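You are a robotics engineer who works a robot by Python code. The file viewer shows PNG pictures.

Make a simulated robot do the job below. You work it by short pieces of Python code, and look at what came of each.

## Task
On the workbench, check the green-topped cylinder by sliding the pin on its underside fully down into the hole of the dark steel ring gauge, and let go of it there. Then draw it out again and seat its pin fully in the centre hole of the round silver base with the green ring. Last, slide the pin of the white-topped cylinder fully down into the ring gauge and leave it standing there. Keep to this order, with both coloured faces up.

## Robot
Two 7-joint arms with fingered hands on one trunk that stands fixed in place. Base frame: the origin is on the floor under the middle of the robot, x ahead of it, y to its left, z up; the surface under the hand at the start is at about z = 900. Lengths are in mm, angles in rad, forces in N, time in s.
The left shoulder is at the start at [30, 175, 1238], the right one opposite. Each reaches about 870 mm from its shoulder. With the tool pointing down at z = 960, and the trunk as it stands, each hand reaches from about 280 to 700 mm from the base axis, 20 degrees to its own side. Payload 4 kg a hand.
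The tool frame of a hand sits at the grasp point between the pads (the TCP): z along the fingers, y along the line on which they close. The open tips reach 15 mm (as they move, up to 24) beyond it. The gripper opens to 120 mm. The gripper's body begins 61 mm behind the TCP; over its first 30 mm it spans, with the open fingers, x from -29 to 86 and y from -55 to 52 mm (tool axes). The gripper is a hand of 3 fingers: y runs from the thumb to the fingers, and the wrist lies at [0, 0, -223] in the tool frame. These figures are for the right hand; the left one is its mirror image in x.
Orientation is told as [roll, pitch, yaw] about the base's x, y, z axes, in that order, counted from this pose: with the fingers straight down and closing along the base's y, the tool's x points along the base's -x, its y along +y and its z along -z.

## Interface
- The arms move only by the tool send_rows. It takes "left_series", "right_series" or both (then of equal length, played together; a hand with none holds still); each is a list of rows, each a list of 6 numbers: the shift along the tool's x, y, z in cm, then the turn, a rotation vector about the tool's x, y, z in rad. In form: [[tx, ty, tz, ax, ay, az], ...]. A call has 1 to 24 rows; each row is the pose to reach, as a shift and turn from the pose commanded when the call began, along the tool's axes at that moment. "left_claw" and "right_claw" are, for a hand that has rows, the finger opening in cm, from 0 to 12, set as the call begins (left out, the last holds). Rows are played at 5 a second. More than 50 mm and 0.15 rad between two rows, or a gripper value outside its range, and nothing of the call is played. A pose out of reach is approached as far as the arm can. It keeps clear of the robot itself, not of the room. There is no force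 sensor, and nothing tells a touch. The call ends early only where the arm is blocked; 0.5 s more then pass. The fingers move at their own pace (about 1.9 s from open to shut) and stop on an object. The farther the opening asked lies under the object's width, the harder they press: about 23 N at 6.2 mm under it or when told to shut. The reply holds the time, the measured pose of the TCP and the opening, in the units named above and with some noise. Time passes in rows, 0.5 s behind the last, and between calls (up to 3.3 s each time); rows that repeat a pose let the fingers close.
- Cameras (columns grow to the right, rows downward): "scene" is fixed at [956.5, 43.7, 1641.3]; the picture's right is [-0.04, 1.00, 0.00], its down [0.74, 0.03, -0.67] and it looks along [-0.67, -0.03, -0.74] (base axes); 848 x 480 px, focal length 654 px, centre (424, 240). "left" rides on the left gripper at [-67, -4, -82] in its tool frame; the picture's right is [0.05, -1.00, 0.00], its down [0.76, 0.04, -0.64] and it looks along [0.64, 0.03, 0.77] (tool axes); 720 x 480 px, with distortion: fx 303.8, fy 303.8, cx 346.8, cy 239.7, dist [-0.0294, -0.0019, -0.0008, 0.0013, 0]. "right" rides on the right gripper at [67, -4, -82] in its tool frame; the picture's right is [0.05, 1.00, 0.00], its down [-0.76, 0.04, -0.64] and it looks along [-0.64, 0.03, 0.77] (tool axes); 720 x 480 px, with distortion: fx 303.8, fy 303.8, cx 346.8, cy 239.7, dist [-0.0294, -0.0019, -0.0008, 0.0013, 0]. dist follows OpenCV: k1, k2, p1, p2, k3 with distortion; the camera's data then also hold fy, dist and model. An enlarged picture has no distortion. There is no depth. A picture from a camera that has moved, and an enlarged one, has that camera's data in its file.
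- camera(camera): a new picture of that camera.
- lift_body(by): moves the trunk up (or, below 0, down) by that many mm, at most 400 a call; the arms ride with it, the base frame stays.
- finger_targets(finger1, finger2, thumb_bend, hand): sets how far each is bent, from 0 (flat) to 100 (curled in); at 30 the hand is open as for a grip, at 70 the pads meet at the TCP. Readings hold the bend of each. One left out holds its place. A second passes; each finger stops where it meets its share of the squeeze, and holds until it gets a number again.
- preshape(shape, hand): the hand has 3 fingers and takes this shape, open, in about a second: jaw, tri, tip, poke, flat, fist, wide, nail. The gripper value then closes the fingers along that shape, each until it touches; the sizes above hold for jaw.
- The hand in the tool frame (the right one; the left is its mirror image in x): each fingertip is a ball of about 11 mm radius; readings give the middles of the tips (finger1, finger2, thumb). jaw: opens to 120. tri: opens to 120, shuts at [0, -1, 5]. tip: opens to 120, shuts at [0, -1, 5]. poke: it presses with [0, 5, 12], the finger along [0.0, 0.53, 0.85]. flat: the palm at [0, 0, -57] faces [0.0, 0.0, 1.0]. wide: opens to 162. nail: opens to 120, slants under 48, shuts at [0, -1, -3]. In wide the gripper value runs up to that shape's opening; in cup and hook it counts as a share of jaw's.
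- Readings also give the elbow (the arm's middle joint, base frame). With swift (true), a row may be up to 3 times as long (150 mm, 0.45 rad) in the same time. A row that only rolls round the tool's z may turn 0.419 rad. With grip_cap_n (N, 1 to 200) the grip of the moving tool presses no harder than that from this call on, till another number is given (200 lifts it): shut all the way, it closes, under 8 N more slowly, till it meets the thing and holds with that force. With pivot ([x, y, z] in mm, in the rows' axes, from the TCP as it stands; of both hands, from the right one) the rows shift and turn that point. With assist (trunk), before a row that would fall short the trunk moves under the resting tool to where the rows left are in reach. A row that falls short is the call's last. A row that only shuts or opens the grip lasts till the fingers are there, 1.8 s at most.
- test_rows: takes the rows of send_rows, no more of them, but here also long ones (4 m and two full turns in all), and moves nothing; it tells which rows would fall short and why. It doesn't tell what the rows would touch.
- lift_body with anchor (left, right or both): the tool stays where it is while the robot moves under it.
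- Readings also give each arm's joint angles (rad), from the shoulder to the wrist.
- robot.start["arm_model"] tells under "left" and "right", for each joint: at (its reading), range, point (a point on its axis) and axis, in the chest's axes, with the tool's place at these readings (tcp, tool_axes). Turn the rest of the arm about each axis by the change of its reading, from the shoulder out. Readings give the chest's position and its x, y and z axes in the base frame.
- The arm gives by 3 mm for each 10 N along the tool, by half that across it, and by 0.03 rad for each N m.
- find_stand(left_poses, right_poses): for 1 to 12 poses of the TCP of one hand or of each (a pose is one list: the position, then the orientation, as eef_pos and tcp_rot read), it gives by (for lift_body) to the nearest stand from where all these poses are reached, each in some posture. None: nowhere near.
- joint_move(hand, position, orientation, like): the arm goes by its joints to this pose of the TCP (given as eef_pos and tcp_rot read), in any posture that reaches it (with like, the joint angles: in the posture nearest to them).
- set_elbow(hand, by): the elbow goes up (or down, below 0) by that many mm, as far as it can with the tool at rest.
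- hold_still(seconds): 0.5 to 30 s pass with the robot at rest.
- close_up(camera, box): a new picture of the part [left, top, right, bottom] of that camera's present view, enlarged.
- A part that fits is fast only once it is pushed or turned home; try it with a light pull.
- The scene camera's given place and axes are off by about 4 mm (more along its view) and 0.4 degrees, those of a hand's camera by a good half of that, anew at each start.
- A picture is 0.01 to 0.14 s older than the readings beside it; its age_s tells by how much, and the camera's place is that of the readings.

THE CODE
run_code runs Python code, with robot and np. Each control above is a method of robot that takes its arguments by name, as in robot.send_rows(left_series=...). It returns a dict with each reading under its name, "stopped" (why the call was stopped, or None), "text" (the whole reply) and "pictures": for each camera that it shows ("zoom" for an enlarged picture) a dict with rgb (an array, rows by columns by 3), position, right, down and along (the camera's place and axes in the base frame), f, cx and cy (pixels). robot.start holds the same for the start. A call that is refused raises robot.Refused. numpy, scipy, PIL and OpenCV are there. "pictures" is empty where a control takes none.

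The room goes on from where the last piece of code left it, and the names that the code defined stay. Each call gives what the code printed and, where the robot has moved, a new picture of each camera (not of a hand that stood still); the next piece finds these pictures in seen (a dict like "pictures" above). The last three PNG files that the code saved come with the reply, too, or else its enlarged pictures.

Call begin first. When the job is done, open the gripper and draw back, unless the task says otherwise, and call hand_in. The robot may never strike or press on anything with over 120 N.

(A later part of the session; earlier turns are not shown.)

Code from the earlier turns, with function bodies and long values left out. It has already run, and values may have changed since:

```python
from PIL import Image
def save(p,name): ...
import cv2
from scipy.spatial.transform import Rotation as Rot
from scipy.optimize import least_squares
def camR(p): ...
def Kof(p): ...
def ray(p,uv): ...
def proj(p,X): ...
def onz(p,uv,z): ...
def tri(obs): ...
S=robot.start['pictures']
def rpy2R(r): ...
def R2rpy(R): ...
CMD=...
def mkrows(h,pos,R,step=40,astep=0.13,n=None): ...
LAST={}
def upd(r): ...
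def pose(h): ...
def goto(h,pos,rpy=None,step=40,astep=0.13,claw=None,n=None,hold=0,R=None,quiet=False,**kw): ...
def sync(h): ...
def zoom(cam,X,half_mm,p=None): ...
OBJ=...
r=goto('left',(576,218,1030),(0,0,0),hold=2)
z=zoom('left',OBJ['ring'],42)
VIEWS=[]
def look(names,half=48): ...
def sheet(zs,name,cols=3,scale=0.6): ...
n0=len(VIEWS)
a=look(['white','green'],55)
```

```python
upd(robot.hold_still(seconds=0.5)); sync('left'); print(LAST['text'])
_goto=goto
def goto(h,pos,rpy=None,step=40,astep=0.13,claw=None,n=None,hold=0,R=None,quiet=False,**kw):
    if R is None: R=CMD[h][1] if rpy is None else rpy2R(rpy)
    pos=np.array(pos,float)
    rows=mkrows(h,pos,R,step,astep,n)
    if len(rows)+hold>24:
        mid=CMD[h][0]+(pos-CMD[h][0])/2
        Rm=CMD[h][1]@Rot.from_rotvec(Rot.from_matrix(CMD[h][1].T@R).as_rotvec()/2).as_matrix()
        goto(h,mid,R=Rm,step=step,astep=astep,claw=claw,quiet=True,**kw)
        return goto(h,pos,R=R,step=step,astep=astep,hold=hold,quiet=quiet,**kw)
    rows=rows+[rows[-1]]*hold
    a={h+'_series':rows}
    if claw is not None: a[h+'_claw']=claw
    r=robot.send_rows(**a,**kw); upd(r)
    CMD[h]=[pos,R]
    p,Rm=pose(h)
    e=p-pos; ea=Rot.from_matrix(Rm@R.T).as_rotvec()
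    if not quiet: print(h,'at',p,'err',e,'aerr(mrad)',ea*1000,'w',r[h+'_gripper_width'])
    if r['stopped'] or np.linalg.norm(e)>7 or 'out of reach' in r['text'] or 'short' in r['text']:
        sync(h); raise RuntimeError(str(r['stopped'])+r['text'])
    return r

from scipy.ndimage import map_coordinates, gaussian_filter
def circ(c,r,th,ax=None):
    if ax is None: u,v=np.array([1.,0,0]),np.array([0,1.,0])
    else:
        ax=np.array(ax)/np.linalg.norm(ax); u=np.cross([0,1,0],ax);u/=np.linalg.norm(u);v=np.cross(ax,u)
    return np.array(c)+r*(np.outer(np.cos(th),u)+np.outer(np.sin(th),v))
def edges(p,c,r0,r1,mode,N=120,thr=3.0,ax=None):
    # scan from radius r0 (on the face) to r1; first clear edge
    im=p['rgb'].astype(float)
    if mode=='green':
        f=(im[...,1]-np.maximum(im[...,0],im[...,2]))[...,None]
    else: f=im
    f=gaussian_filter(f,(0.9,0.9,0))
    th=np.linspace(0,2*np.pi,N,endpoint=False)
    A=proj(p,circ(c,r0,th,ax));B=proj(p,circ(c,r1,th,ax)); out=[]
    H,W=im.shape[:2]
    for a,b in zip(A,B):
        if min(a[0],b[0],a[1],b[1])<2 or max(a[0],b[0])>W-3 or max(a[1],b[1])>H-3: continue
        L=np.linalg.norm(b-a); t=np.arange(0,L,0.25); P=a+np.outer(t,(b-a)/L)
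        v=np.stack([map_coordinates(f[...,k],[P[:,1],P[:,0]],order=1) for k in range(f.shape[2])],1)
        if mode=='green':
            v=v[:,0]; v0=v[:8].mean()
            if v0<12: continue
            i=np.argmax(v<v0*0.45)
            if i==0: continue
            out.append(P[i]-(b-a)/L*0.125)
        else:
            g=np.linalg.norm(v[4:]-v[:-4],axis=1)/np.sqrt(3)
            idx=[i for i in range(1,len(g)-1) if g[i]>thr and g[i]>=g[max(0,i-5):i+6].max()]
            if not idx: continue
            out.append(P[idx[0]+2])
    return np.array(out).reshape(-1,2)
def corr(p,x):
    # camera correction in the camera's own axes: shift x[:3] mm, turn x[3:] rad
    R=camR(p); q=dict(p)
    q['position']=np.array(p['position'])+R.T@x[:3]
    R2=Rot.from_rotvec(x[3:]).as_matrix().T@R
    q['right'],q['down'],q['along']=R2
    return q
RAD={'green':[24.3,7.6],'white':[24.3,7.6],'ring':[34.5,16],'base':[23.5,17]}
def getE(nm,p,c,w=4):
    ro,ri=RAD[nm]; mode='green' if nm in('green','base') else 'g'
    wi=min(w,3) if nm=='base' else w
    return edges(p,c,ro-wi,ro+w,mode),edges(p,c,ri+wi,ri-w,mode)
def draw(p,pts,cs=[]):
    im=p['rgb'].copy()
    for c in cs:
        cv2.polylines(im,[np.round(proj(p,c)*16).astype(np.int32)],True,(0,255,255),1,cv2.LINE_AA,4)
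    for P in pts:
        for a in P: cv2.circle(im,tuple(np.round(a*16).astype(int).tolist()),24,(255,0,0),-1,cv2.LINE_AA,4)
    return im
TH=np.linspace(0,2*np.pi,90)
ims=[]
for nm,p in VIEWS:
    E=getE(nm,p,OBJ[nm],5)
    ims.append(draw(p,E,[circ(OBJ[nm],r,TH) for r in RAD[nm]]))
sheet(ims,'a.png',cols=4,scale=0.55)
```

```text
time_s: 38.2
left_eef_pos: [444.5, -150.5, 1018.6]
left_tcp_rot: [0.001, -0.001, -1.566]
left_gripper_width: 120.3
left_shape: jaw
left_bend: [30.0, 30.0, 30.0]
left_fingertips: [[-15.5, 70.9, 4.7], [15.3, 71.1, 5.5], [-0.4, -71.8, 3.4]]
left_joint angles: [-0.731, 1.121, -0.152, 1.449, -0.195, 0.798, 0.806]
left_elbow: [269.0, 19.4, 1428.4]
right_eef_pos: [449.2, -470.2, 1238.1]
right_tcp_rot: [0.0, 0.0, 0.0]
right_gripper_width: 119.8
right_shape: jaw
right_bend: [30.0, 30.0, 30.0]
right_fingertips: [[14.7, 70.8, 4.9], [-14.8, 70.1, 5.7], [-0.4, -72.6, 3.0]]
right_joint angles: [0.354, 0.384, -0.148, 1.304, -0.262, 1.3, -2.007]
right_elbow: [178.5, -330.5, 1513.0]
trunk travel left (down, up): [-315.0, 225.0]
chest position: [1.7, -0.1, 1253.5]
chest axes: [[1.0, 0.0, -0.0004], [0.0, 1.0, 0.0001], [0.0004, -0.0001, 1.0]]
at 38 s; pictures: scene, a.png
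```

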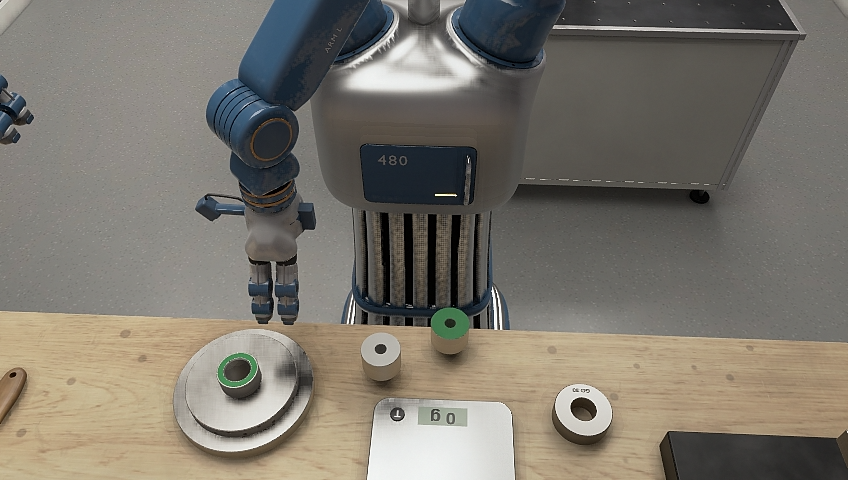

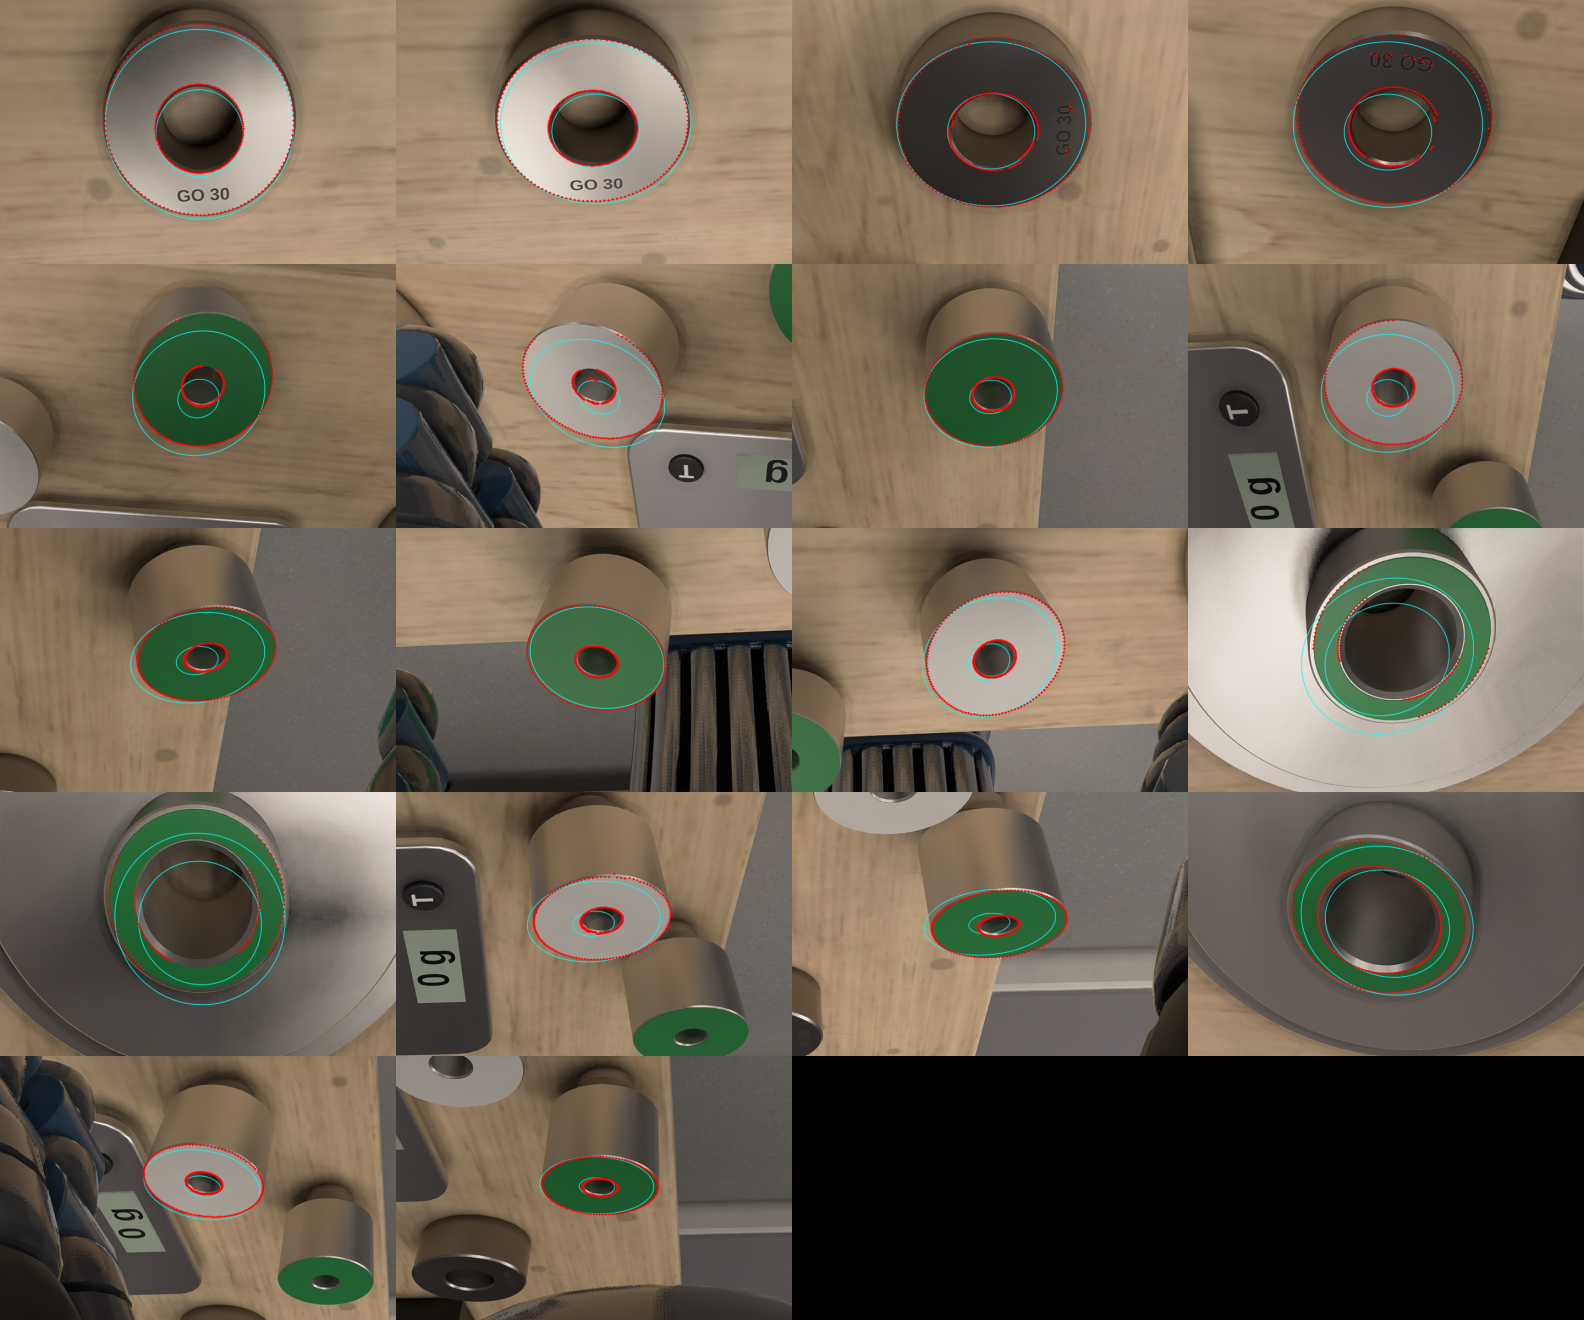

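```python
names=['green','white','ring','base']
XC={'left':np.zeros(6),'right':np.zeros(6),'scene':np.zeros(6)}
def cres(p,E,c,r):
    if len(E)==0: return np.zeros(0)
    X=onz(p,E,c[2]); return np.linalg.norm(X[:,:2]-c[:2],axis=1)-r
def unpack(x): return x[:6]*[1,1,1,1e-3,1e-3,1e-3],{n:x[6+5*i:9+5*i] for i,n in enumerate(names)},{n:x[9+5*i:11+5*i] for i,n in enumerate(names)}
x=np.r_[np.zeros(6),np.concatenate([np.r_[OBJ[n],RAD[n]] for n in names])]
for it,w in enumerate([5,4,3,2]):
    xc,C,RR=unpack(x)
    for n in names: RAD[n]=list(RR[n])
    ES=[getE(nm,corr(p,xc),C[nm],w) for nm,p in VIEWS]
    def f(x):
        xc,C,RR=unpack(x); out=[x[:3]/2.5*0.5,x[3:6]/4*0.5]
        for (nm,p),E in zip(VIEWS,ES):
            q=corr(p,xc)
            for k in range(2): out.append(cres(q,E[k],C[nm],RR[nm][k]))
        return np.concatenate(out)
    s=least_squares(f,x,loss='soft_l1',f_scale=0.3); x=s.x
    print(it,np.median(abs(s.fun)),x[:6])
xc,C,RR=unpack(x); XC['left']=xc
for n in names: OBJ[n]=C[n].copy(); RAD[n]=list(RR[n]); print(n,C[n],RR[n])
for (nm,p),E in zip(VIEWS,ES):
    q=corr(p,xc)
    s=least_squares(lambda c:np.concatenate([cres(q,E[k],np.r_[c,C[nm][2]],RR[nm][k]) for k in range(2)]),C[nm][:2],loss='soft_l1',f_scale=0.2)
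    print(nm,s.x-C[nm][:2],np.median(abs(s.fun)).round(2),len(s.fun))
```

```text
0 0.18526178913553437 [ -0.39  41.61 -42.72   1.25  -1.23  -1.53]
1 0.18213189439474675 [ -0.67  53.18 -56.36   1.01  -0.33  -1.59]
2 0.1834769709044739 [ -0.67  52.94 -56.07   1.01  -0.35  -1.6 ]
3 0.17204935214267536 [ -0.79  61.73 -66.46   1.02   0.1   -1.44]
green [ 476.44   55.12 1050.13] [24.43  7.45]
white [ 519.42  -30.56 1050.37] [24.47  7.53]
ring [ 575.64  219.63 1022.94] [33.77 15.8 ]
base [ 559.71 -200.22 1055.98] [23.26 16.63]
ring [-0.62 -0.61] 0.14 240
ring [0.42 0.29] 0.15 240
ring [0.24 0.48] 0.2 240
ring [-0.15 -0.25] 0.07 223
green [-0.09  0.05] 0.05 240
white [-0.14  0.13] 0.04 240
green [1.73 1.15] 0.08 192
white [ 0.2  -0.13] 0.04 240
green [ 0.08 -0.3 ] 0.06 240
green [-0.47  0.22] 0.15 240
white [ 0.02 -0.1 ] 0.05 240
base [ 0.26 -0.23] 0.06 240
base [-0.38  0.22] 0.02 240
white [-0.15 -0.09] 0.05 240
green [-0.18  0.06] 0.07 240
base [0.06 0.02] 0.03 240
white [0.09 0.21] 0.08 240
green [ 0.34 -0.24] 0.09 240
at 38 s; pictures: none, as the robot has not moved
```

```python
OBJ={'green':np.array([476.4,55.1,959.]),'white':np.array([519.4,-30.6,959.]),'ring':np.array([575.6,219.6,930.]),'base':np.array([559.7,-200.2,964.])}
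def tilt(yaw,t,roll=0):
    # t>0: the wrist leans to the camera's side (left hand), so that the camera looks more from the side
    return rpy2R([0,0,yaw])@Rot.from_rotvec([0,t,0]).as_matrix()@Rot.from_rotvec([roll,0,0]).as_matrix()
R=tilt(0,0.3); print(R@[0,0,-223], R@[-67,-4,-82])
n0=len(VIEWS)
goto('left',(470,-60,1060),(0,0,-1.57))
goto('left',(480,-70,1010),R=tilt(-1.57,0.4)); look(['white','green'])
goto('left',(490,30,1040),R=tilt(-1.57,-0.4)); look(['green'])
goto('left',(440,60,1040),R=tilt(-3.4,-0.4)); look(['green','white'])
goto('left',(400,60,1010),R=tilt(-3.4,0.4)); look(['green','white'])
goto('left',(520,220,990),R=tilt(-3.4,0.35)); look(['ring'])
sheet([v[1] for v in VIEWS[n0:]],'a.png')
```

```text
[ 65.9    0.   213.04] [88.24 -4.   58.54]
left at [ 471.3  -59.7 1060.9] err [1.3 0.3 0.9] aerr(mrad) [-3.   -1.01  4.  ] w 120.3
left at [ 480.1  -71.5 1010.3] err [ 0.1 -1.5  0.3] aerr(mrad) [-2.    0.92 -0.61] w 120.3
left at [ 491.7   28.4 1039.8] err [ 1.7 -1.6 -0.2] aerr(mrad) [-0.01 -4.61 -4.05] w 120.3
left at [ 440.3   59.4 1039.7] err [ 0.3 -0.6 -0.3] aerr(mrad) [ 1.15  0.73 -8.58] w 120.3
left at [ 399.1   58.4 1011.8] err [-0.9 -1.6  1.8] aerr(mrad) [0.76 2.9  3.81] w 120.3
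left at [520.3 218.3 992.6] err [ 0.3 -1.7  2.6] aerr(mrad) [ 0.79 -4.35  0.5 ] w 120.3
at 52 s; pictures: scene, left, a.png
```

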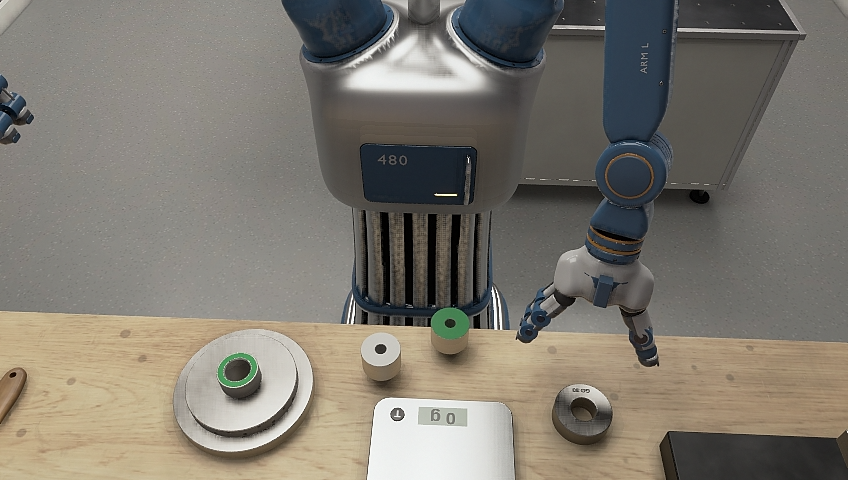

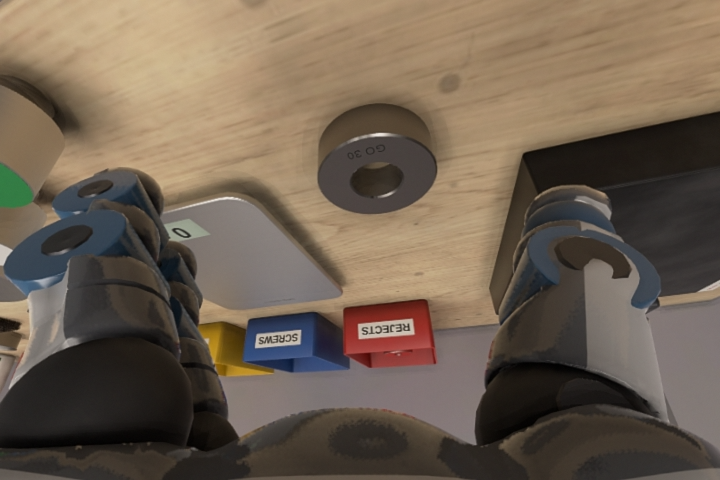

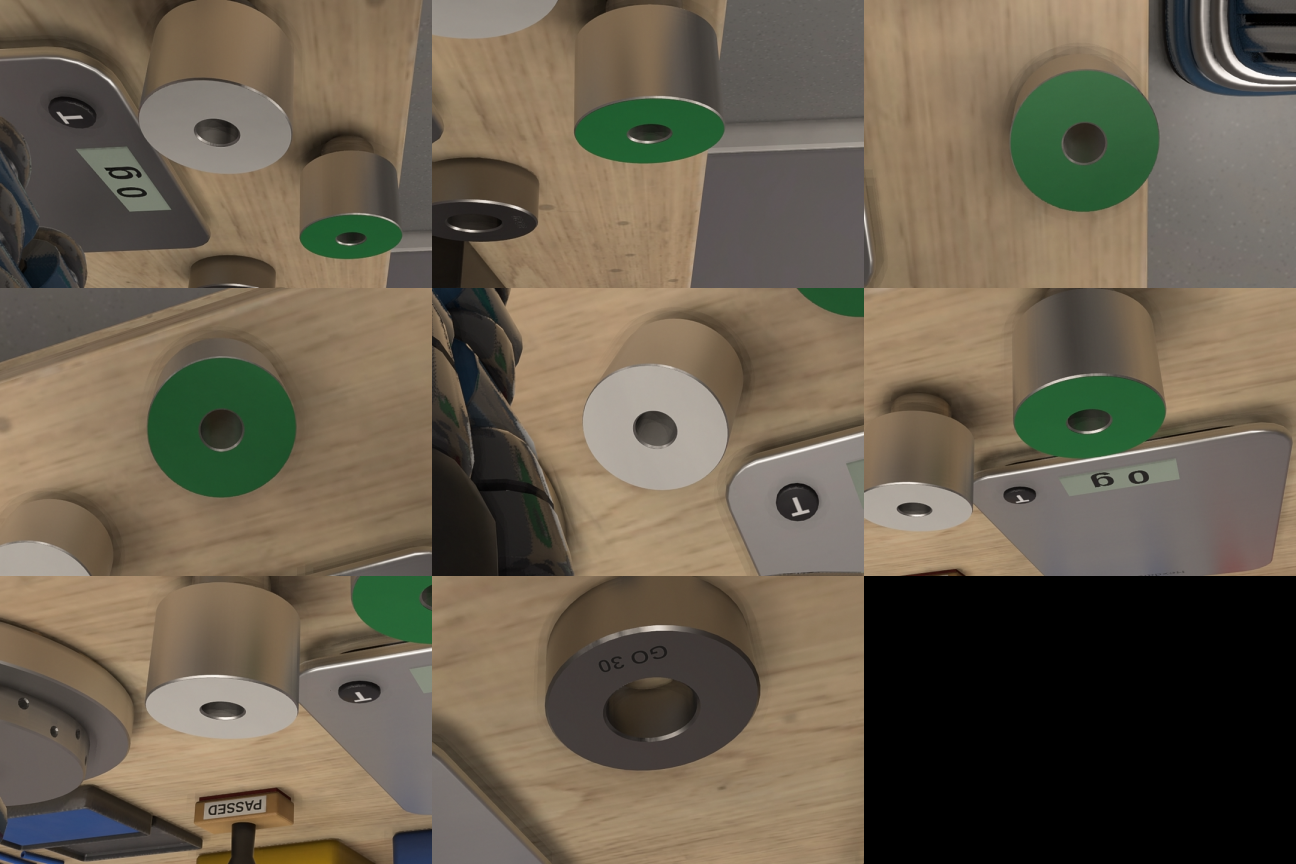

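```python
x=np.r_[np.zeros(6),np.concatenate([np.r_[OBJ[n],RAD[n]] for n in names])]
for it,w in enumerate([5,4,3,2,2]):
    xc,C,RR=unpack(x)
    for n in names: RAD[n]=list(RR[n])
    ES=[getE(nm,corr(p,xc),C[nm],w) for nm,p in VIEWS]
    def f(x):
        xc,C,RR=unpack(x); out=[x[:3]/2.5*0.5,x[3:6]/4*0.5]
        for (nm,p),E in zip(VIEWS,ES):
            q=corr(p,xc)
            for k in range(2): out.append(cres(q,E[k],C[nm],RR[nm][k]))
        return np.concatenate(out)
    s=least_squares(f,x,loss='soft_l1',f_scale=0.3); x=s.x
    print(it,np.median(abs(s.fun)),x[:6])
xc,C,RR=unpack(x); XC['left']=xc
for n in names: OBJ[n]=C[n].copy(); RAD[n]=list(RR[n]); print(n,C[n],RR[n])
for (nm,p),E in zip(VIEWS,ES):
    q=corr(p,xc)
    s=least_squares(lambda c:np.concatenate([cres(q,E[k],np.r_[c,C[nm][2]],RR[nm][k]) for k in range(2)]),C[nm][:2],loss='soft_l1',f_scale=0.2)
    print(nm,s.x-C[nm][:2],np.median(abs(s.fun)).round(2),len(s.fun))
def cyl(c,L=40,P=20,rp=15,ax=np.array([0,0,1.])):
    return [circ(c,24.45,TH,ax),circ(c-ax*L,25,TH,ax),circ(c-ax*(L+P),rp,TH,ax)]
p=corr(VIEWS[17][1],xc)
Image.fromarray(cv2.resize(draw(p,[],cyl(OBJ['green'])),None,fx=2,fy=2)).save('a.png')
p=corr(VIEWS[18][1],xc)
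Image.fromarray(cv2.resize(draw(p,[],cyl(OBJ['green'])),None,fx=2,fy=2)).save('b.png')
```

```text
0 0.29751129082507344 [-0.05 -0.26  6.56  0.18 -3.33 -1.95]
1 0.2796925899151983 [ 0.15 -0.26  6.45 -1.28 -4.64 -2.11]
2 0.28216818323607384 [ 0.15 -0.27  6.46 -1.28 -4.62 -2.12]
3 0.2824950560071997 [ 0.15 -0.27  6.46 -1.27 -4.62 -2.12]
4 0.2833317744401356 [ 0.14 -0.27  6.46 -1.28 -4.6  -2.12]
green [476.89  55.46 954.73] [24.49  7.47]
white [519.69 -30.55 955.07] [24.51  7.53]
ring [575.58 219.42 927.21] [33.82 15.83]
base [ 559.74 -200.17  960.4 ] [23.28 16.65]
ring [-0.6  -0.52] 0.16 240
ring [0.32 0.34] 0.13 240
ring [0.54 0.42] 0.22 240
ring [-0.22 -0.2 ] 0.06 223
green [-0.84 -0.39] 0.06 240
white [-0.78 -0.08] 0.05 240
green [1.15 0.49] 0.07 240
white [-0.07 -0.59] 0.05 240
green [-0.12 -1.  ] 0.07 240
green [-1.17  0.09] 0.14 240
white [-0.39  0.04] 0.04 240
base [ 0.25 -0.08] 0.04 240
base [-0.52  0.28] 0.03 240
white [-0.07  0.03] 0.07 240
green [-0.09  0.1 ] 0.07 240
base [ 0.08 -0.09] 0.03 240
white [ 0.13 -0.07] 0.07 240
green [ 0.33 -0.39] 0.1 240
white [0.19 0.  ] 0.07 240
green [ 0.62 -0.04] 0.09 240
green [-0.54  0.32] 0.05 240
green [0.   0.03] 0.05 240
white [0.36 0.11] 0.06 240
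green [0.77 0.98] 0.07 240
white [0.65 0.84] 0.1 240
ring [ 0.   -0.06] 0.1 236
at 52 s; pictures: a.png, b.png
```

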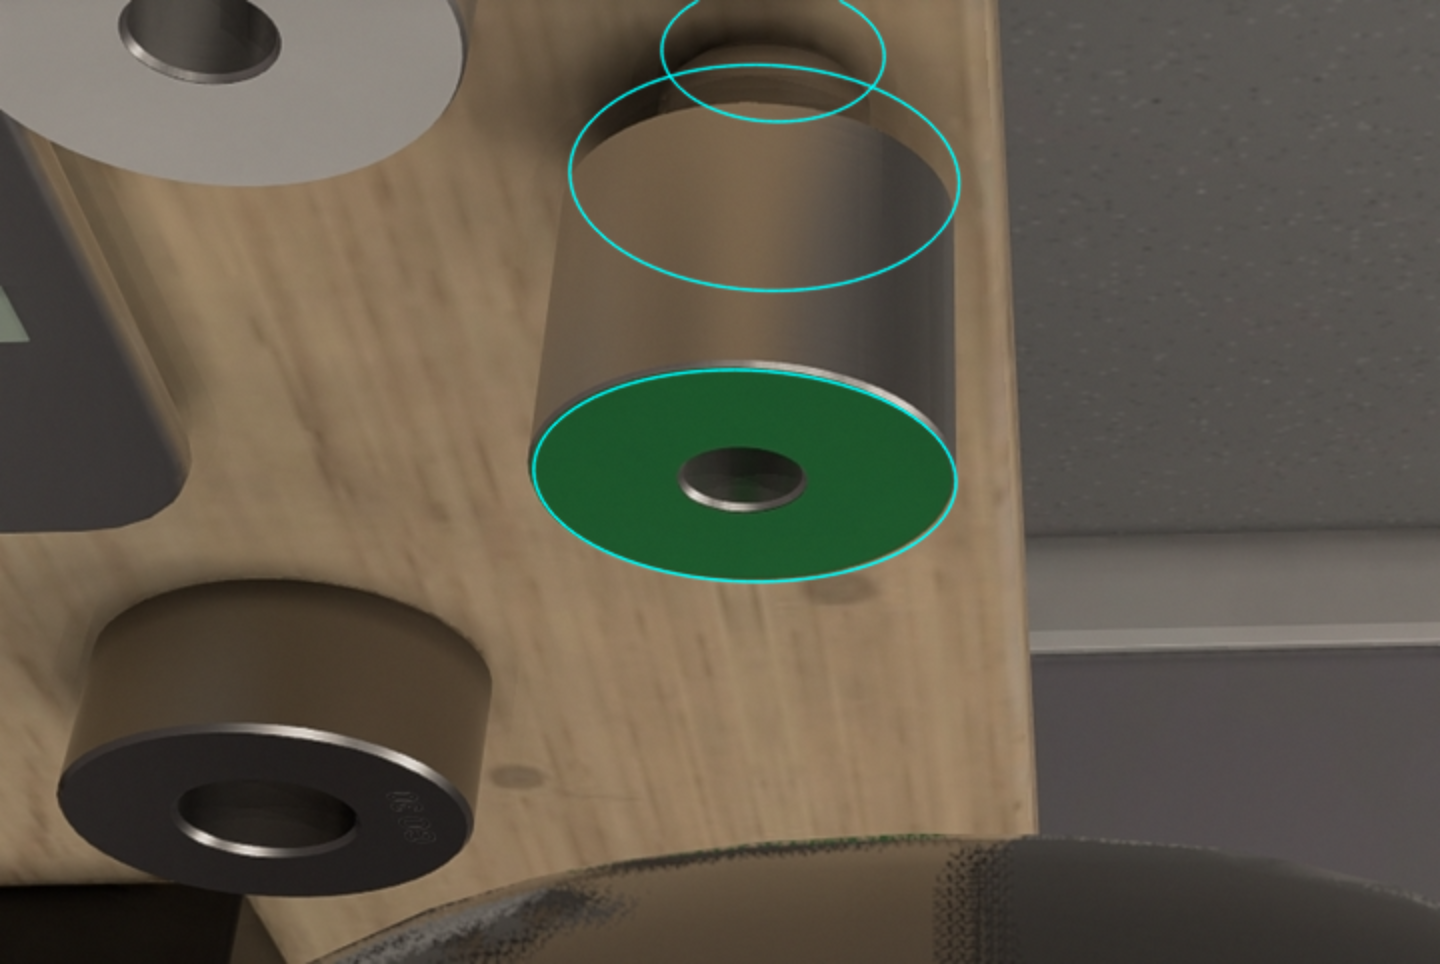

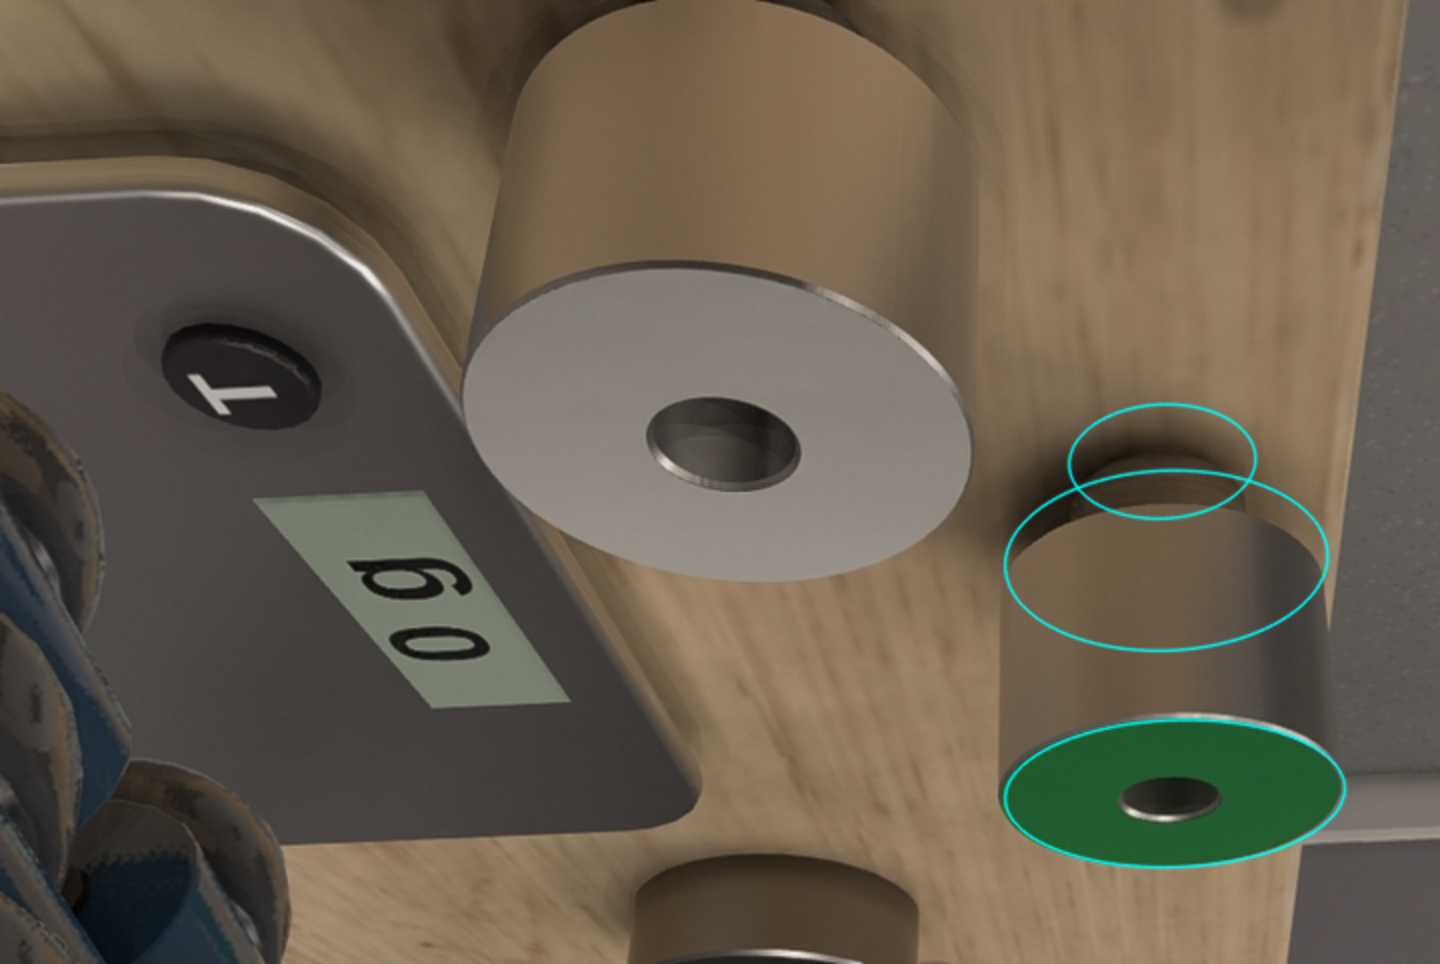

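```python
goto('left',(480,100,1040),R=tilt(-3.6,0.17))
for c in [4.7,6.0,7.5]:
    r=goto('left',CMD['left'][0],claw=c,hold=6,quiet=True); print(c,r['left_gripper_width'],r['left_fingertips'],r['left_bend'])
for t in [0,0.1,0.17,0.25]:
  for nm,pos in [('green',(477,55,950)),('ring',(576,219,957)),('base',(560,-200,990)),('basehi',(560,-200,1030)),('white',(520,-30,950))]:
    rows=mkrows('left',pos,tilt(-3.75,t),n=10)
    tt=robot.test_rows(left_series=rows); print(t,nm,tt['text'][:260].replace('\n',' '))
```

```text
left at [ 478.4   98.3 1039. ] err [-1.6 -1.7 -1. ] aerr(mrad) [ 2.66  3.15 -3.02] w 120.3
4.7 47.4 [[-15.2, 33.9, 4.9], [14.5, 33.8, 5.0], [0.7, -35.9, 2.7]] [55.0, 55.0, 54.0]
6.0 59.7 [[-15.3, 40.4, 5.0], [15.1, 39.7, 5.2], [1.2, -41.6, 2.5]] [50.0, 50.0, 50.0]
7.5 74.5 [[-14.5, 47.4, 4.7], [15.3, 48.3, 5.0], [0.2, -48.9, 2.6]] [45.0, 45.0, 45.0]
0 green every row is in reach left fingertips at the last pose, as now bent (base frame): [[437.0, 23.0, 946.0], [462.0, 6.0, 946.0], [505.0, 94.0, 948.0]]
0 ring every row is in reach left fingertips at the last pose, as now bent (base frame): [[537.0, 187.0, 953.0], [561.0, 170.0, 953.0], [605.0, 258.0, 955.0]]
0 base left hand would fall short: row 10 (row 10: the arm is stretched; short by 8.0 mm and 0.0 rad; no clear posture reaches the last pose from here; it does with the tool turned by [-0.157, -0.209, 0.0] rad about the base axes; with assist the robot looks for a pl
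0 basehi left hand would fall short: row 10 (row 10: the arm is stretched; short by 7.0 mm and 0.0 rad; no clear posture reaches the last pose from here; it does with the tool turned by [-0.157, -0.209, 0.0] rad about the base axes; with assist the robot looks for a pl
0 white every row is in reach left fingertips at the last pose, as now bent (base frame): [[480.0, -62.0, 946.0], [505.0, -79.0, 945.0], [548.0, 9.0, 948.0]]
0.1 green every row is in reach left fingertips at the last pose, as now bent (base frame): [[438.0, 23.0, 944.0], [462.0, 6.0, 947.0], [506.0, 94.0, 948.0]]
0.1 ring every row is in reach left fingertips at the last pose, as now bent (base frame): [[537.0, 187.0, 951.0], [562.0, 169.0, 954.0], [605.0, 258.0, 955.0]]
0.1 base every row is in reach left fingertips at the last pose, as now bent (base frame): [[520.0, -232.0, 984.0], [545.0, -250.0, 987.0], [588.0, -161.0, 987.0]]
0.1 basehi every row is in reach left fingertips at the last pose, as now bent (base frame): [[520.0, -232.0, 1024.0], [545.0, -250.0, 1027.0], [588.0, -161.0, 1027.0]]
0.1 white every row is in reach left fingertips at the last pose, as now bent (base frame): [[481.0, -62.0, 944.0], [505.0, -79.0, 947.0], [548.0, 9.0, 948.0]]
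0.17 green every row is in reach left fingertips at the last pose, as now bent (base frame): [[438.0, 23.0, 943.0], [462.0, 6.0, 948.0], [506.0, 94.0, 948.0]]
0.17 ring every row is in reach left fingertips at the last pose, as now bent (base frame): [[538.0, 186.0, 950.0], [562.0, 169.0, 955.0], [605.0, 257.0, 955.0]]
0.17 base every row is in reach left fingertips at the last pose, as now bent (base frame): [[521.0, -233.0, 983.0], [545.0, -250.0, 988.0], [588.0, -162.0, 987.0]]
0.17 basehi every row is in reach left fingertips at the last pose, as now bent (base frame): [[521.0, -233.0, 1023.0], [545.0, -250.0, 1028.0], [588.0, -162.0, 1027.0]]
0.17 white every row is in reach left fingertips at the last pose, as now bent (base frame): [[481.0, -63.0, 943.0], [505.0, -80.0, 948.0], [548.0, 9.0, 948.0]]
0.25 green every row is in reach left fingertips at the last pose, as now bent (base frame): [[439.0, 22.0, 942.0], [463.0, 6.0, 949.0], [506.0, 94.0, 948.0]]
0.25 ring every row is in reach left fingertips at the last pose, as now bent (base frame): [[538.0, 186.0, 949.0], [562.0, 169.0, 956.0], [605.0, 257.0, 955.0]]
0.25 base every row is in reach left fingertips at the last pose, as now bent (base frame): [[521.0, -233.0, 982.0], [545.0, -250.0, 989.0], [588.0, -162.0, 987.0]]
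0.25 basehi every row is in reach left fingertips at the last pose, as now bent (base frame): [[521.0, -233.0, 1022.0], [545.0, -250.0, 1029.0], [588.0, -162.0, 1027.0]]
0.25 white every row is in reach left fingertips at the last pose, as now bent (base frame): [[481.0, -63.0, 942.0], [505.0, -80.0, 949.0], [549.0, 8.0, 948.0]]
at 60 s; pictures: scene, left
```

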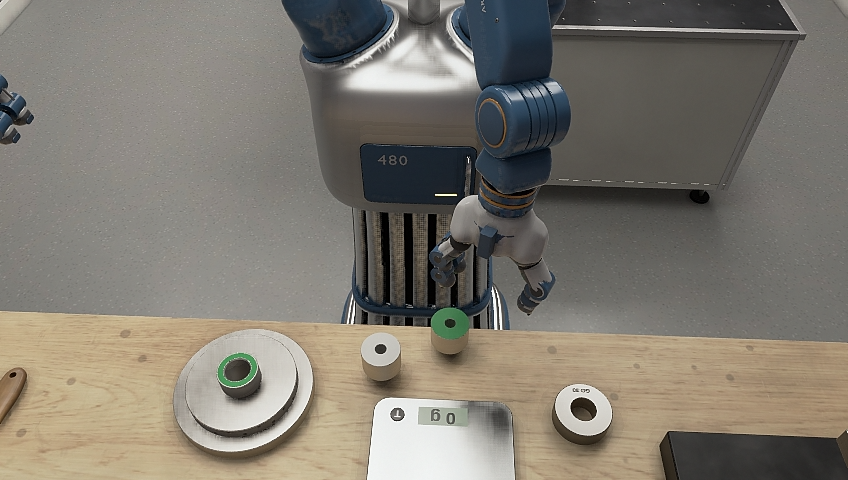

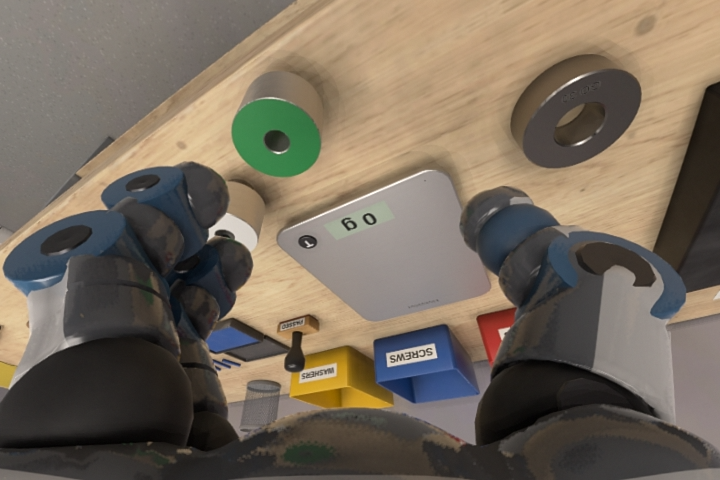

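```python
RG=tilt(-3.75,0.14)
G=np.array([0,-0.3,4.0])
def servo(h,pos,R,tol=0.35,it=3,**kw):
    pos=np.array(pos,float)
    for i in range(it):
        upd(robot.hold_still(seconds=0.5))
        p,Rm=pose(h); e=pos-p; ea=Rot.from_matrix(R@Rm.T).as_rotvec()
        if np.linalg.norm(e)<tol and np.linalg.norm(ea[:2])<0.004: break
        goto(h,CMD[h][0]+0.8*e,R=Rot.from_rotvec(0.7*ea).as_matrix()@CMD[h][1],n=1,hold=1,quiet=True)
    upd(robot.hold_still(seconds=0.5))
    p,Rm=pose(h); print('servo',p,'err',p-pos,'aerr',Rot.from_matrix(Rm@R.T).as_rotvec()*1000,'w',LAST[h+'_gripper_width'])
def pres(p,E,c,ax,r):
    if len(E)==0: return np.zeros(0)
    d=ray(p,E);o=np.array(p['position']); X=o+d*(((c-o)@ax)/(d@ax))[:,None]
    return np.linalg.norm(X-c,axis=1)-r
def axof(a):
    v=np.array([a[0],a[1],1.]); return v/np.linalg.norm(v)
def fit(nm,p,c0,free=False,ax0=(0,0),ws=(4,3,2,1.5),fixz=False):
    q=corr(p,XC[p['cam']]); c=np.array(c0,float); a=np.array(ax0,float)
    ro,ri=RAD[nm]; mode='green' if nm in('green','base') else 'g'
    for w in ws:
        wi=min(w,3) if nm=='base' else w
        E=[edges(q,c,ro-wi,ro+w,mode,N=200,ax=axof(a)),edges(q,c,ri+wi,ri-w,mode,N=120,ax=axof(a))]
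        def f(x):
            cc=np.r_[x[:2],c0[2] if fixz else x[2]]; ax=axof(x[3:]/100 if free else a)
            return np.r_[pres(q,E[0],cc,ax,ro),pres(q,E[1],cc,ax,ri)]
        s=least_squares(f,np.r_[c,a*100],loss='cauchy',f_scale=0.12)
        c=np.r_[s.x[:2],c0[2] if fixz else s.x[2]]
        if free: a=s.x[3:]/100
    im=draw(q,E,[circ(c,r,TH,axof(a)) for r in RAD[nm]])
    print(' fit',nm,p['cam'],c,'tilt mrad',a*1000,'res',np.median(abs(s.fun)).round(3),len(s.fun))
    return c,a,im
tgt=OBJ['green']-[0,0,15]-RG@G
goto('left',tgt+[0,0,45],R=RG,claw=8.0)
servo('left',tgt+[0,0,45],RG)
z=zoom('left',OBJ['green'],45)
c,a,im=fit('green',z,OBJ['green']); fit('green',z,OBJ['green'],free=True); fit('green',z,OBJ['green'],fixz=True)
Image.fromarray(im).save('a.png')
```

```text
left at [475.   55.8 988.3] err [-1.26  0.26 -0.39] aerr(mrad) [ 1.15  1.64 -4.19] w 79.9
servo [476.5  53.9 989.8] err [ 0.24 -1.64  1.11] aerr [0.33 2.21 3.68] w 79.9
 fit green left [477.37  54.97 955.  ] tilt mrad [0. 0.] res 0.057 320
 fit green left [477.37  55.   955.02] tilt mrad [5.86 5.83] res 0.04 320
 fit green left [477.51  54.83 954.73] tilt mrad [0. 0.] res 0.062 320
at 65 s; pictures: scene, left, a.png
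```

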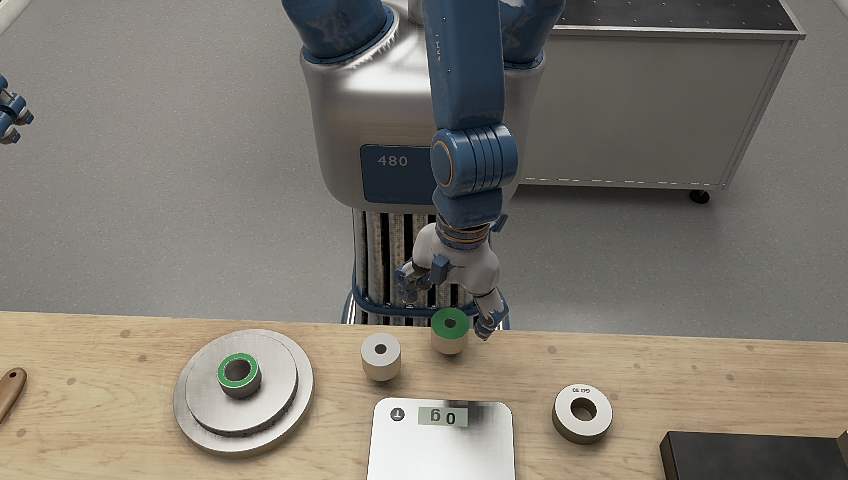

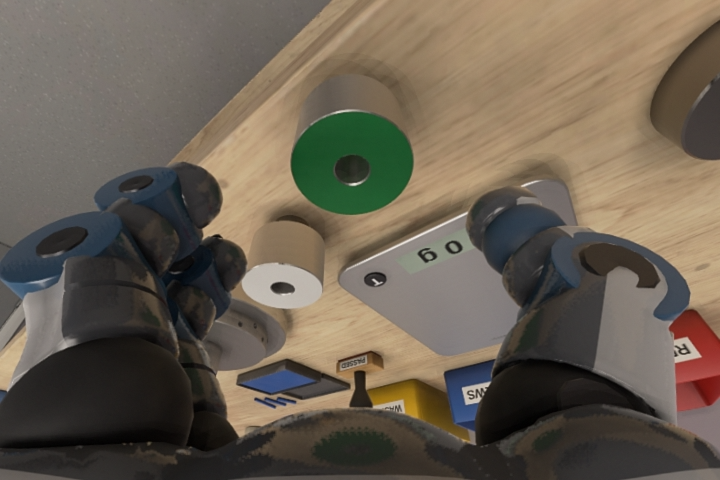

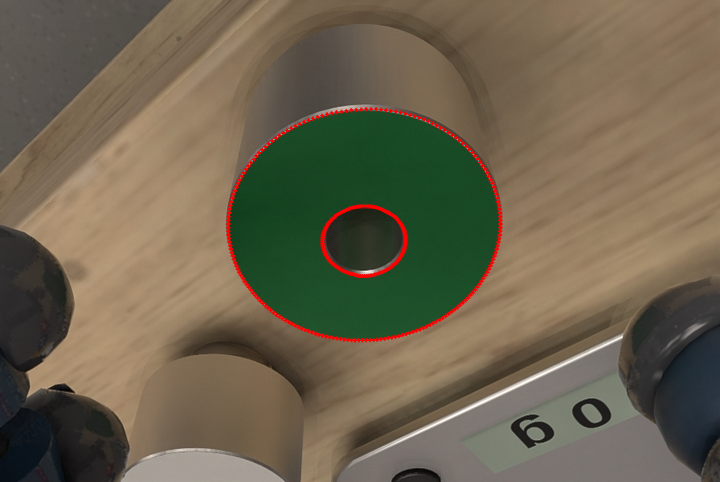

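```python
OBJ['green']=np.array([477.3,55.0,954.9])
def show(tag=''):
    p,Rm=pose('left'); print(tag,'cmd',CMD['left'][0],'meas',p,'d',p-CMD['left'][0],'a',Rot.from_matrix(Rm@RG.T).as_rotvec()*1000,np.array(LAST['left_joint angles'])*1000)
for i in range(4):
    upd(robot.hold_still(seconds=1)); show('hold')
for d in [0.5]*6+[-0.5]*6:
    goto('left',CMD['left'][0]+[0,d,0],n=1,hold=1,quiet=True); show(d)
for i in range(3):
    upd(robot.hold_still(seconds=1)); show('hold')
```

```text
hold cmd [476.48  55.31 987.86] meas [476.5  53.9 989.9] d [ 0.02 -1.41  2.04] a [0.33 2.21 3.68] [ -771.  1045.  -761.  1881. -2318.  -482.   520.]
hold cmd [476.48  55.31 987.86] meas [476.5  53.9 989.9] d [ 0.02 -1.41  2.04] a [0.33 2.21 3.68] [ -771.  1045.  -761.  1881. -2318.  -482.   520.]
hold cmd [476.48  55.31 987.86] meas [476.5  53.9 989.9] d [ 0.02 -1.41  2.04] a [0.33 2.21 3.68] [ -771.  1045.  -761.  1881. -2318.  -482.   520.]
hold cmd [476.48  55.31 987.86] meas [476.5  53.9 989.9] d [ 0.02 -1.41  2.04] a [0.33 2.21 3.68] [ -771.  1045.  -761.  1881. -2318.  -482.   520.]
0.5 cmd [476.48  55.81 987.86] meas [477.6  55.2 988. ] d [ 1.12 -0.61  0.14] a [0.33 2.21 3.68] [ -768.  1045.  -761.  1881. -2318.  -482.   518.]
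0.5 cmd [476.48  56.31 987.86] meas [477.6  55.2 988. ] d [ 1.12 -1.11  0.14] a [0.33 2.21 3.68] [ -768.  1045.  -761.  1881. -2318.  -482.   518.]
0.5 cmd [476.48  56.81 987.86] meas [477.6  55.2 988. ] d [ 1.12 -1.61  0.14] a [0.33 2.21 3.68] [ -768.  1045.  -761.  1881. -2318.  -482.   518.]
0.5 cmd [476.48  57.31 987.86] meas [477.8  56.7 988. ] d [ 1.32 -0.61  0.14] a [0.33 2.21 3.68] [ -764.  1045.  -761.  1880. -2318.  -482.   517.]
0.5 cmd [476.48  57.81 987.86] meas [477.8  56.7 988. ] d [ 1.32 -1.11  0.14] a [0.33 2.21 3.68] [ -764.  1045.  -761.  1880. -2318.  -482.   517.]
0.5 cmd [476.48  58.31 987.86] meas [475.5  56.5 988.1] d [-0.98 -1.81  0.24] a [0.33 2.21 3.68] [ -763.  1044.  -759.  1883. -2318.  -478.   513.]
-0.5 cmd [476.48  57.81 987.86] meas [475.8  56.5 987.8] d [-0.68 -1.31 -0.06] a [0.33 2.21 3.68] [ -763.  1045.  -759.  1883. -2316.  -478.   513.]
-0.5 cmd [476.48  57.31 987.86] meas [476.1  55.9 988.7] d [-0.38 -1.41  0.84] a [0.33 2.21 3.68] [ -766.  1044.  -759.  1883. -2316.  -478.   515.]
-0.5 cmd [476.48  56.81 987.86] meas [476.4  55.7 988.4] d [-0.08 -1.11  0.54] a [0.32 2.21 5.68] [ -766.  1045.  -759.  1881. -2316.  -480.   515.]
-0.5 cmd [476.48  56.31 987.86] meas [476.3  55.1 988.6] d [-0.18 -1.21  0.74] a [0.33 2.21 3.68] [ -768.  1047.  -759.  1881. -2316.  -480.   518.]
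-0.5 cmd [476.48  55.81 987.86] meas [476.3  55.2 988.6] d [-0.18 -0.61  0.74] a [0.33 2.21 3.68] [ -768.  1047.  -759.  1881. -2316.  -480.   518.]
-0.5 cmd [476.48  55.31 987.86] meas [478.3  54.7 988.7] d [ 1.82 -0.61  0.84] a [ 1.29 -3.34 -2.76] [ -768.  1044.  -754.  1885. -2314.  -468.   506.]
hold cmd [476.48  55.31 987.86] meas [478.3  54.9 988.8] d [ 1.82 -0.41  0.94] a [ 2.91 -4.48 -2.48] [ -768.  1044.  -754.  1885. -2314.  -468.   506.]
hold cmd [476.48  55.31 987.86] meas [478.3  54.9 988.8] d [ 1.82 -0.41  0.94] a [ 1.29 -3.34 -2.76] [ -768.  1044.  -754.  1885. -2314.  -468.   506.]
hold cmd [476.48  55.31 987.86] meas [478.3  54.9 988.8] d [ 1.82 -0.41  0.94] a [ 2.91 -4.48 -2.48] [ -768.  1044.  -754.  1885. -2314.  -468.   506.]
at 79 s; pictures: scene
```

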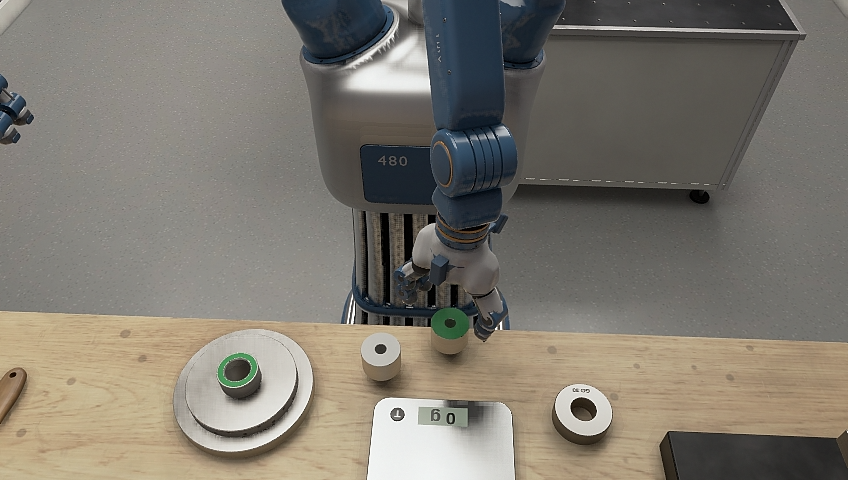

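```python
goto('left',(520,120,1130),R=RG)
print(LAST['left_joint angles'],LAST['left_elbow'])
r=robot.joint_move(hand='left',position=[530,120,1130],orientation=list(R2rpy(RG)),like=[-0.2,0.75,-0.1,1.4,0.0,0.9,-1.8]); upd(r); print(r['text'])
CMD['left']=[np.array([530,120,1130.]),RG]
```

```text
left at [ 522.7  118.1 1130. ] err [ 2.7 -1.9  0. ] aerr(mrad) [-0.48  2.77 -4.46] w 79.9
[-0.843, 0.895, -1.068, 1.693, -2.503, -0.888, 0.569] [232.7, 69.0, 1499.7]
time_s: 84.7
left_eef_pos: [530.3, 119.3, 1129.6]
left_tcp_rot: [0.001, 0.138, 2.532]
left_gripper_width: 79.9
left_shape: jaw
left_bend: [44.0, 44.0, 43.0]
left_fingertips: [[-15.4, 50.2, 4.6], [15.1, 50.5, 5.2], [-1.0, -52.0, 3.1]]
left_joint angles: [-0.26, 0.625, -0.162, 1.656, -0.26, 0.805, -1.894]
left_elbow: [245.7, 211.9, 1504.9]
right_eef_pos: [448.8, -470.5, 1238.3]
right_tcp_rot: [0.0, 0.0, 0.0]
right_gripper_width: 119.8
right_shape: jaw
right_bend: [30.0, 30.0, 30.0]
right_fingertips: [[14.7, 70.8, 4.9], [-14.8, 70.1, 5.7], [-0.4, -72.6, 3.0]]
right_joint angles: [0.354, 0.384, -0.148, 1.304, -0.262, 1.299, -2.007]
right_elbow: [177.2, -332.5, 1511.6]
trunk travel left (down, up): [-315.0, 225.0]
chest position: [0.4, -1.3, 1253.8]
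chest axes: [[1.0, 0.0, -0.0005], [0.0, 1.0, 0.0001], [0.0005, -0.0001, 1.0]]
at 85 s; pictures: scene, left
```

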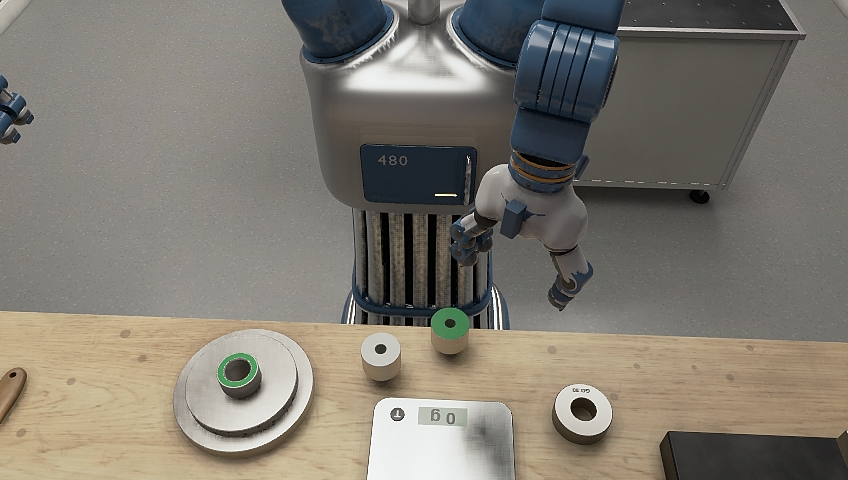

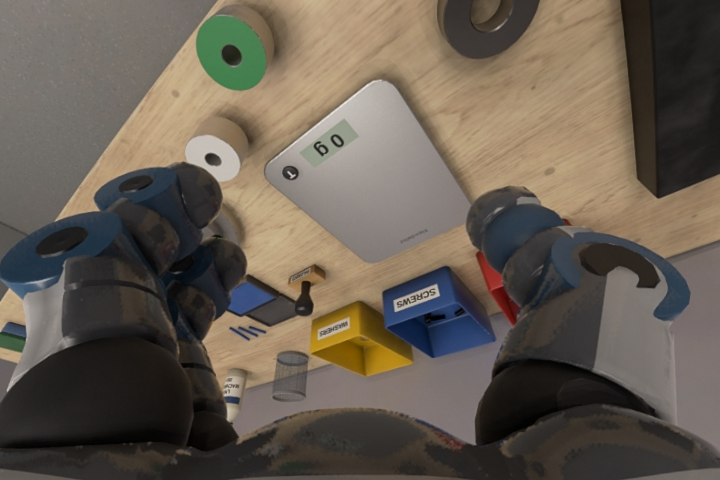

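```python
r=robot.lift_body(by=-50); upd(r); print(r['left_eef_pos'],r['right_eef_pos'],r['chest position'])
for h in CMD: CMD[h][0]=CMD[h][0]+[0,0,-50]
tgt=OBJ['green']-[0,0,15]-RG@G
goto('left',tgt+[0,0,45],R=RG,hold=2); show()
z=zoom('left',OBJ['green'],45)
c,a,im=fit('green',z,OBJ['green'])
tgt=c-[0,0,15]-RG@G
goto('left',tgt+[0,0,0],R=RG,step=10,hold=2); show()
z=zoom('left',OBJ['green'],45)
c,a,im=fit('green',z,OBJ['green'])
c2,a2,im=fit('green',z,OBJ['green'],free=True)
Image.fromarray(im).save('a.png')
# the tool's pose from the picture's own camera data, so that both share one reading
CAMP=np.array([-67,-4,-82.])
p0=S['left']; Rt0=rpy2R(robot.start['left_tcp_rot']); Rct=camR(p0)@Rt0; tct=Rt0.T@(p0['position']-np.array(robot.start['left_eef_pos'])); print(Rct,tct)
def toolof(p):
    Rt=camR(p).T@Rct; return np.array(p['position'])-Rt@tct,Rt
pt,Rt=toolof(z); print('tool',pt,'grip point on axis in tool',Rt.T@(c-[0,0,15]-pt))
```

```text
[529.7, 119.8, 1080.1] [448.5, -470.3, 1189.1] [-0.7, 0.3, 1203.7]
left at [475.9  57.2 989.9] err [-0.77  2.13  1.04] aerr(mrad) [ 1.14  1.64 -1.19] w 79.9
 cmd [476.67  55.07 988.86] meas [475.9  57.2 989.9] d [-0.77  2.13  1.04] a [ 1.14  1.64 -1.19] [ -401.   750.  -227.  1895.  -298.   478. -1698.]
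 fit green left [476.73  55.16 954.82] tilt mrad [0. 0.] res 0.058 320
left at [477.9  55.6 944.6] err [1.8  0.37 0.82] aerr(mrad) [ 1.14  1.64 -1.19] w 79.9
 cmd [476.1   55.23 943.78] meas [477.9  55.6 944.6] d [1.8  0.37 0.82] a [ 1.14  1.64 -1.19] [ -372.   857.  -230.  1883.  -314.   380. -1684.]
 fit green left [477.47  56.3  954.06] tilt mrad [0. 0.] res 0.07 320
 fit green left [477.51  56.3  954.01] tilt mrad [0.54 3.04] res 0.068 320
[[ 0.05 -1.   -0.  ]
 [ 0.77  0.04 -0.64]
 [ 0.64  0.03  0.77]] [-66.7   -3.53 -83.5 ]
tool [477.21  56.26 943.43] grip point on axis in tool [-0.41 -0.18  4.36]
at 89 s; pictures: scene, right, left, a.png
```

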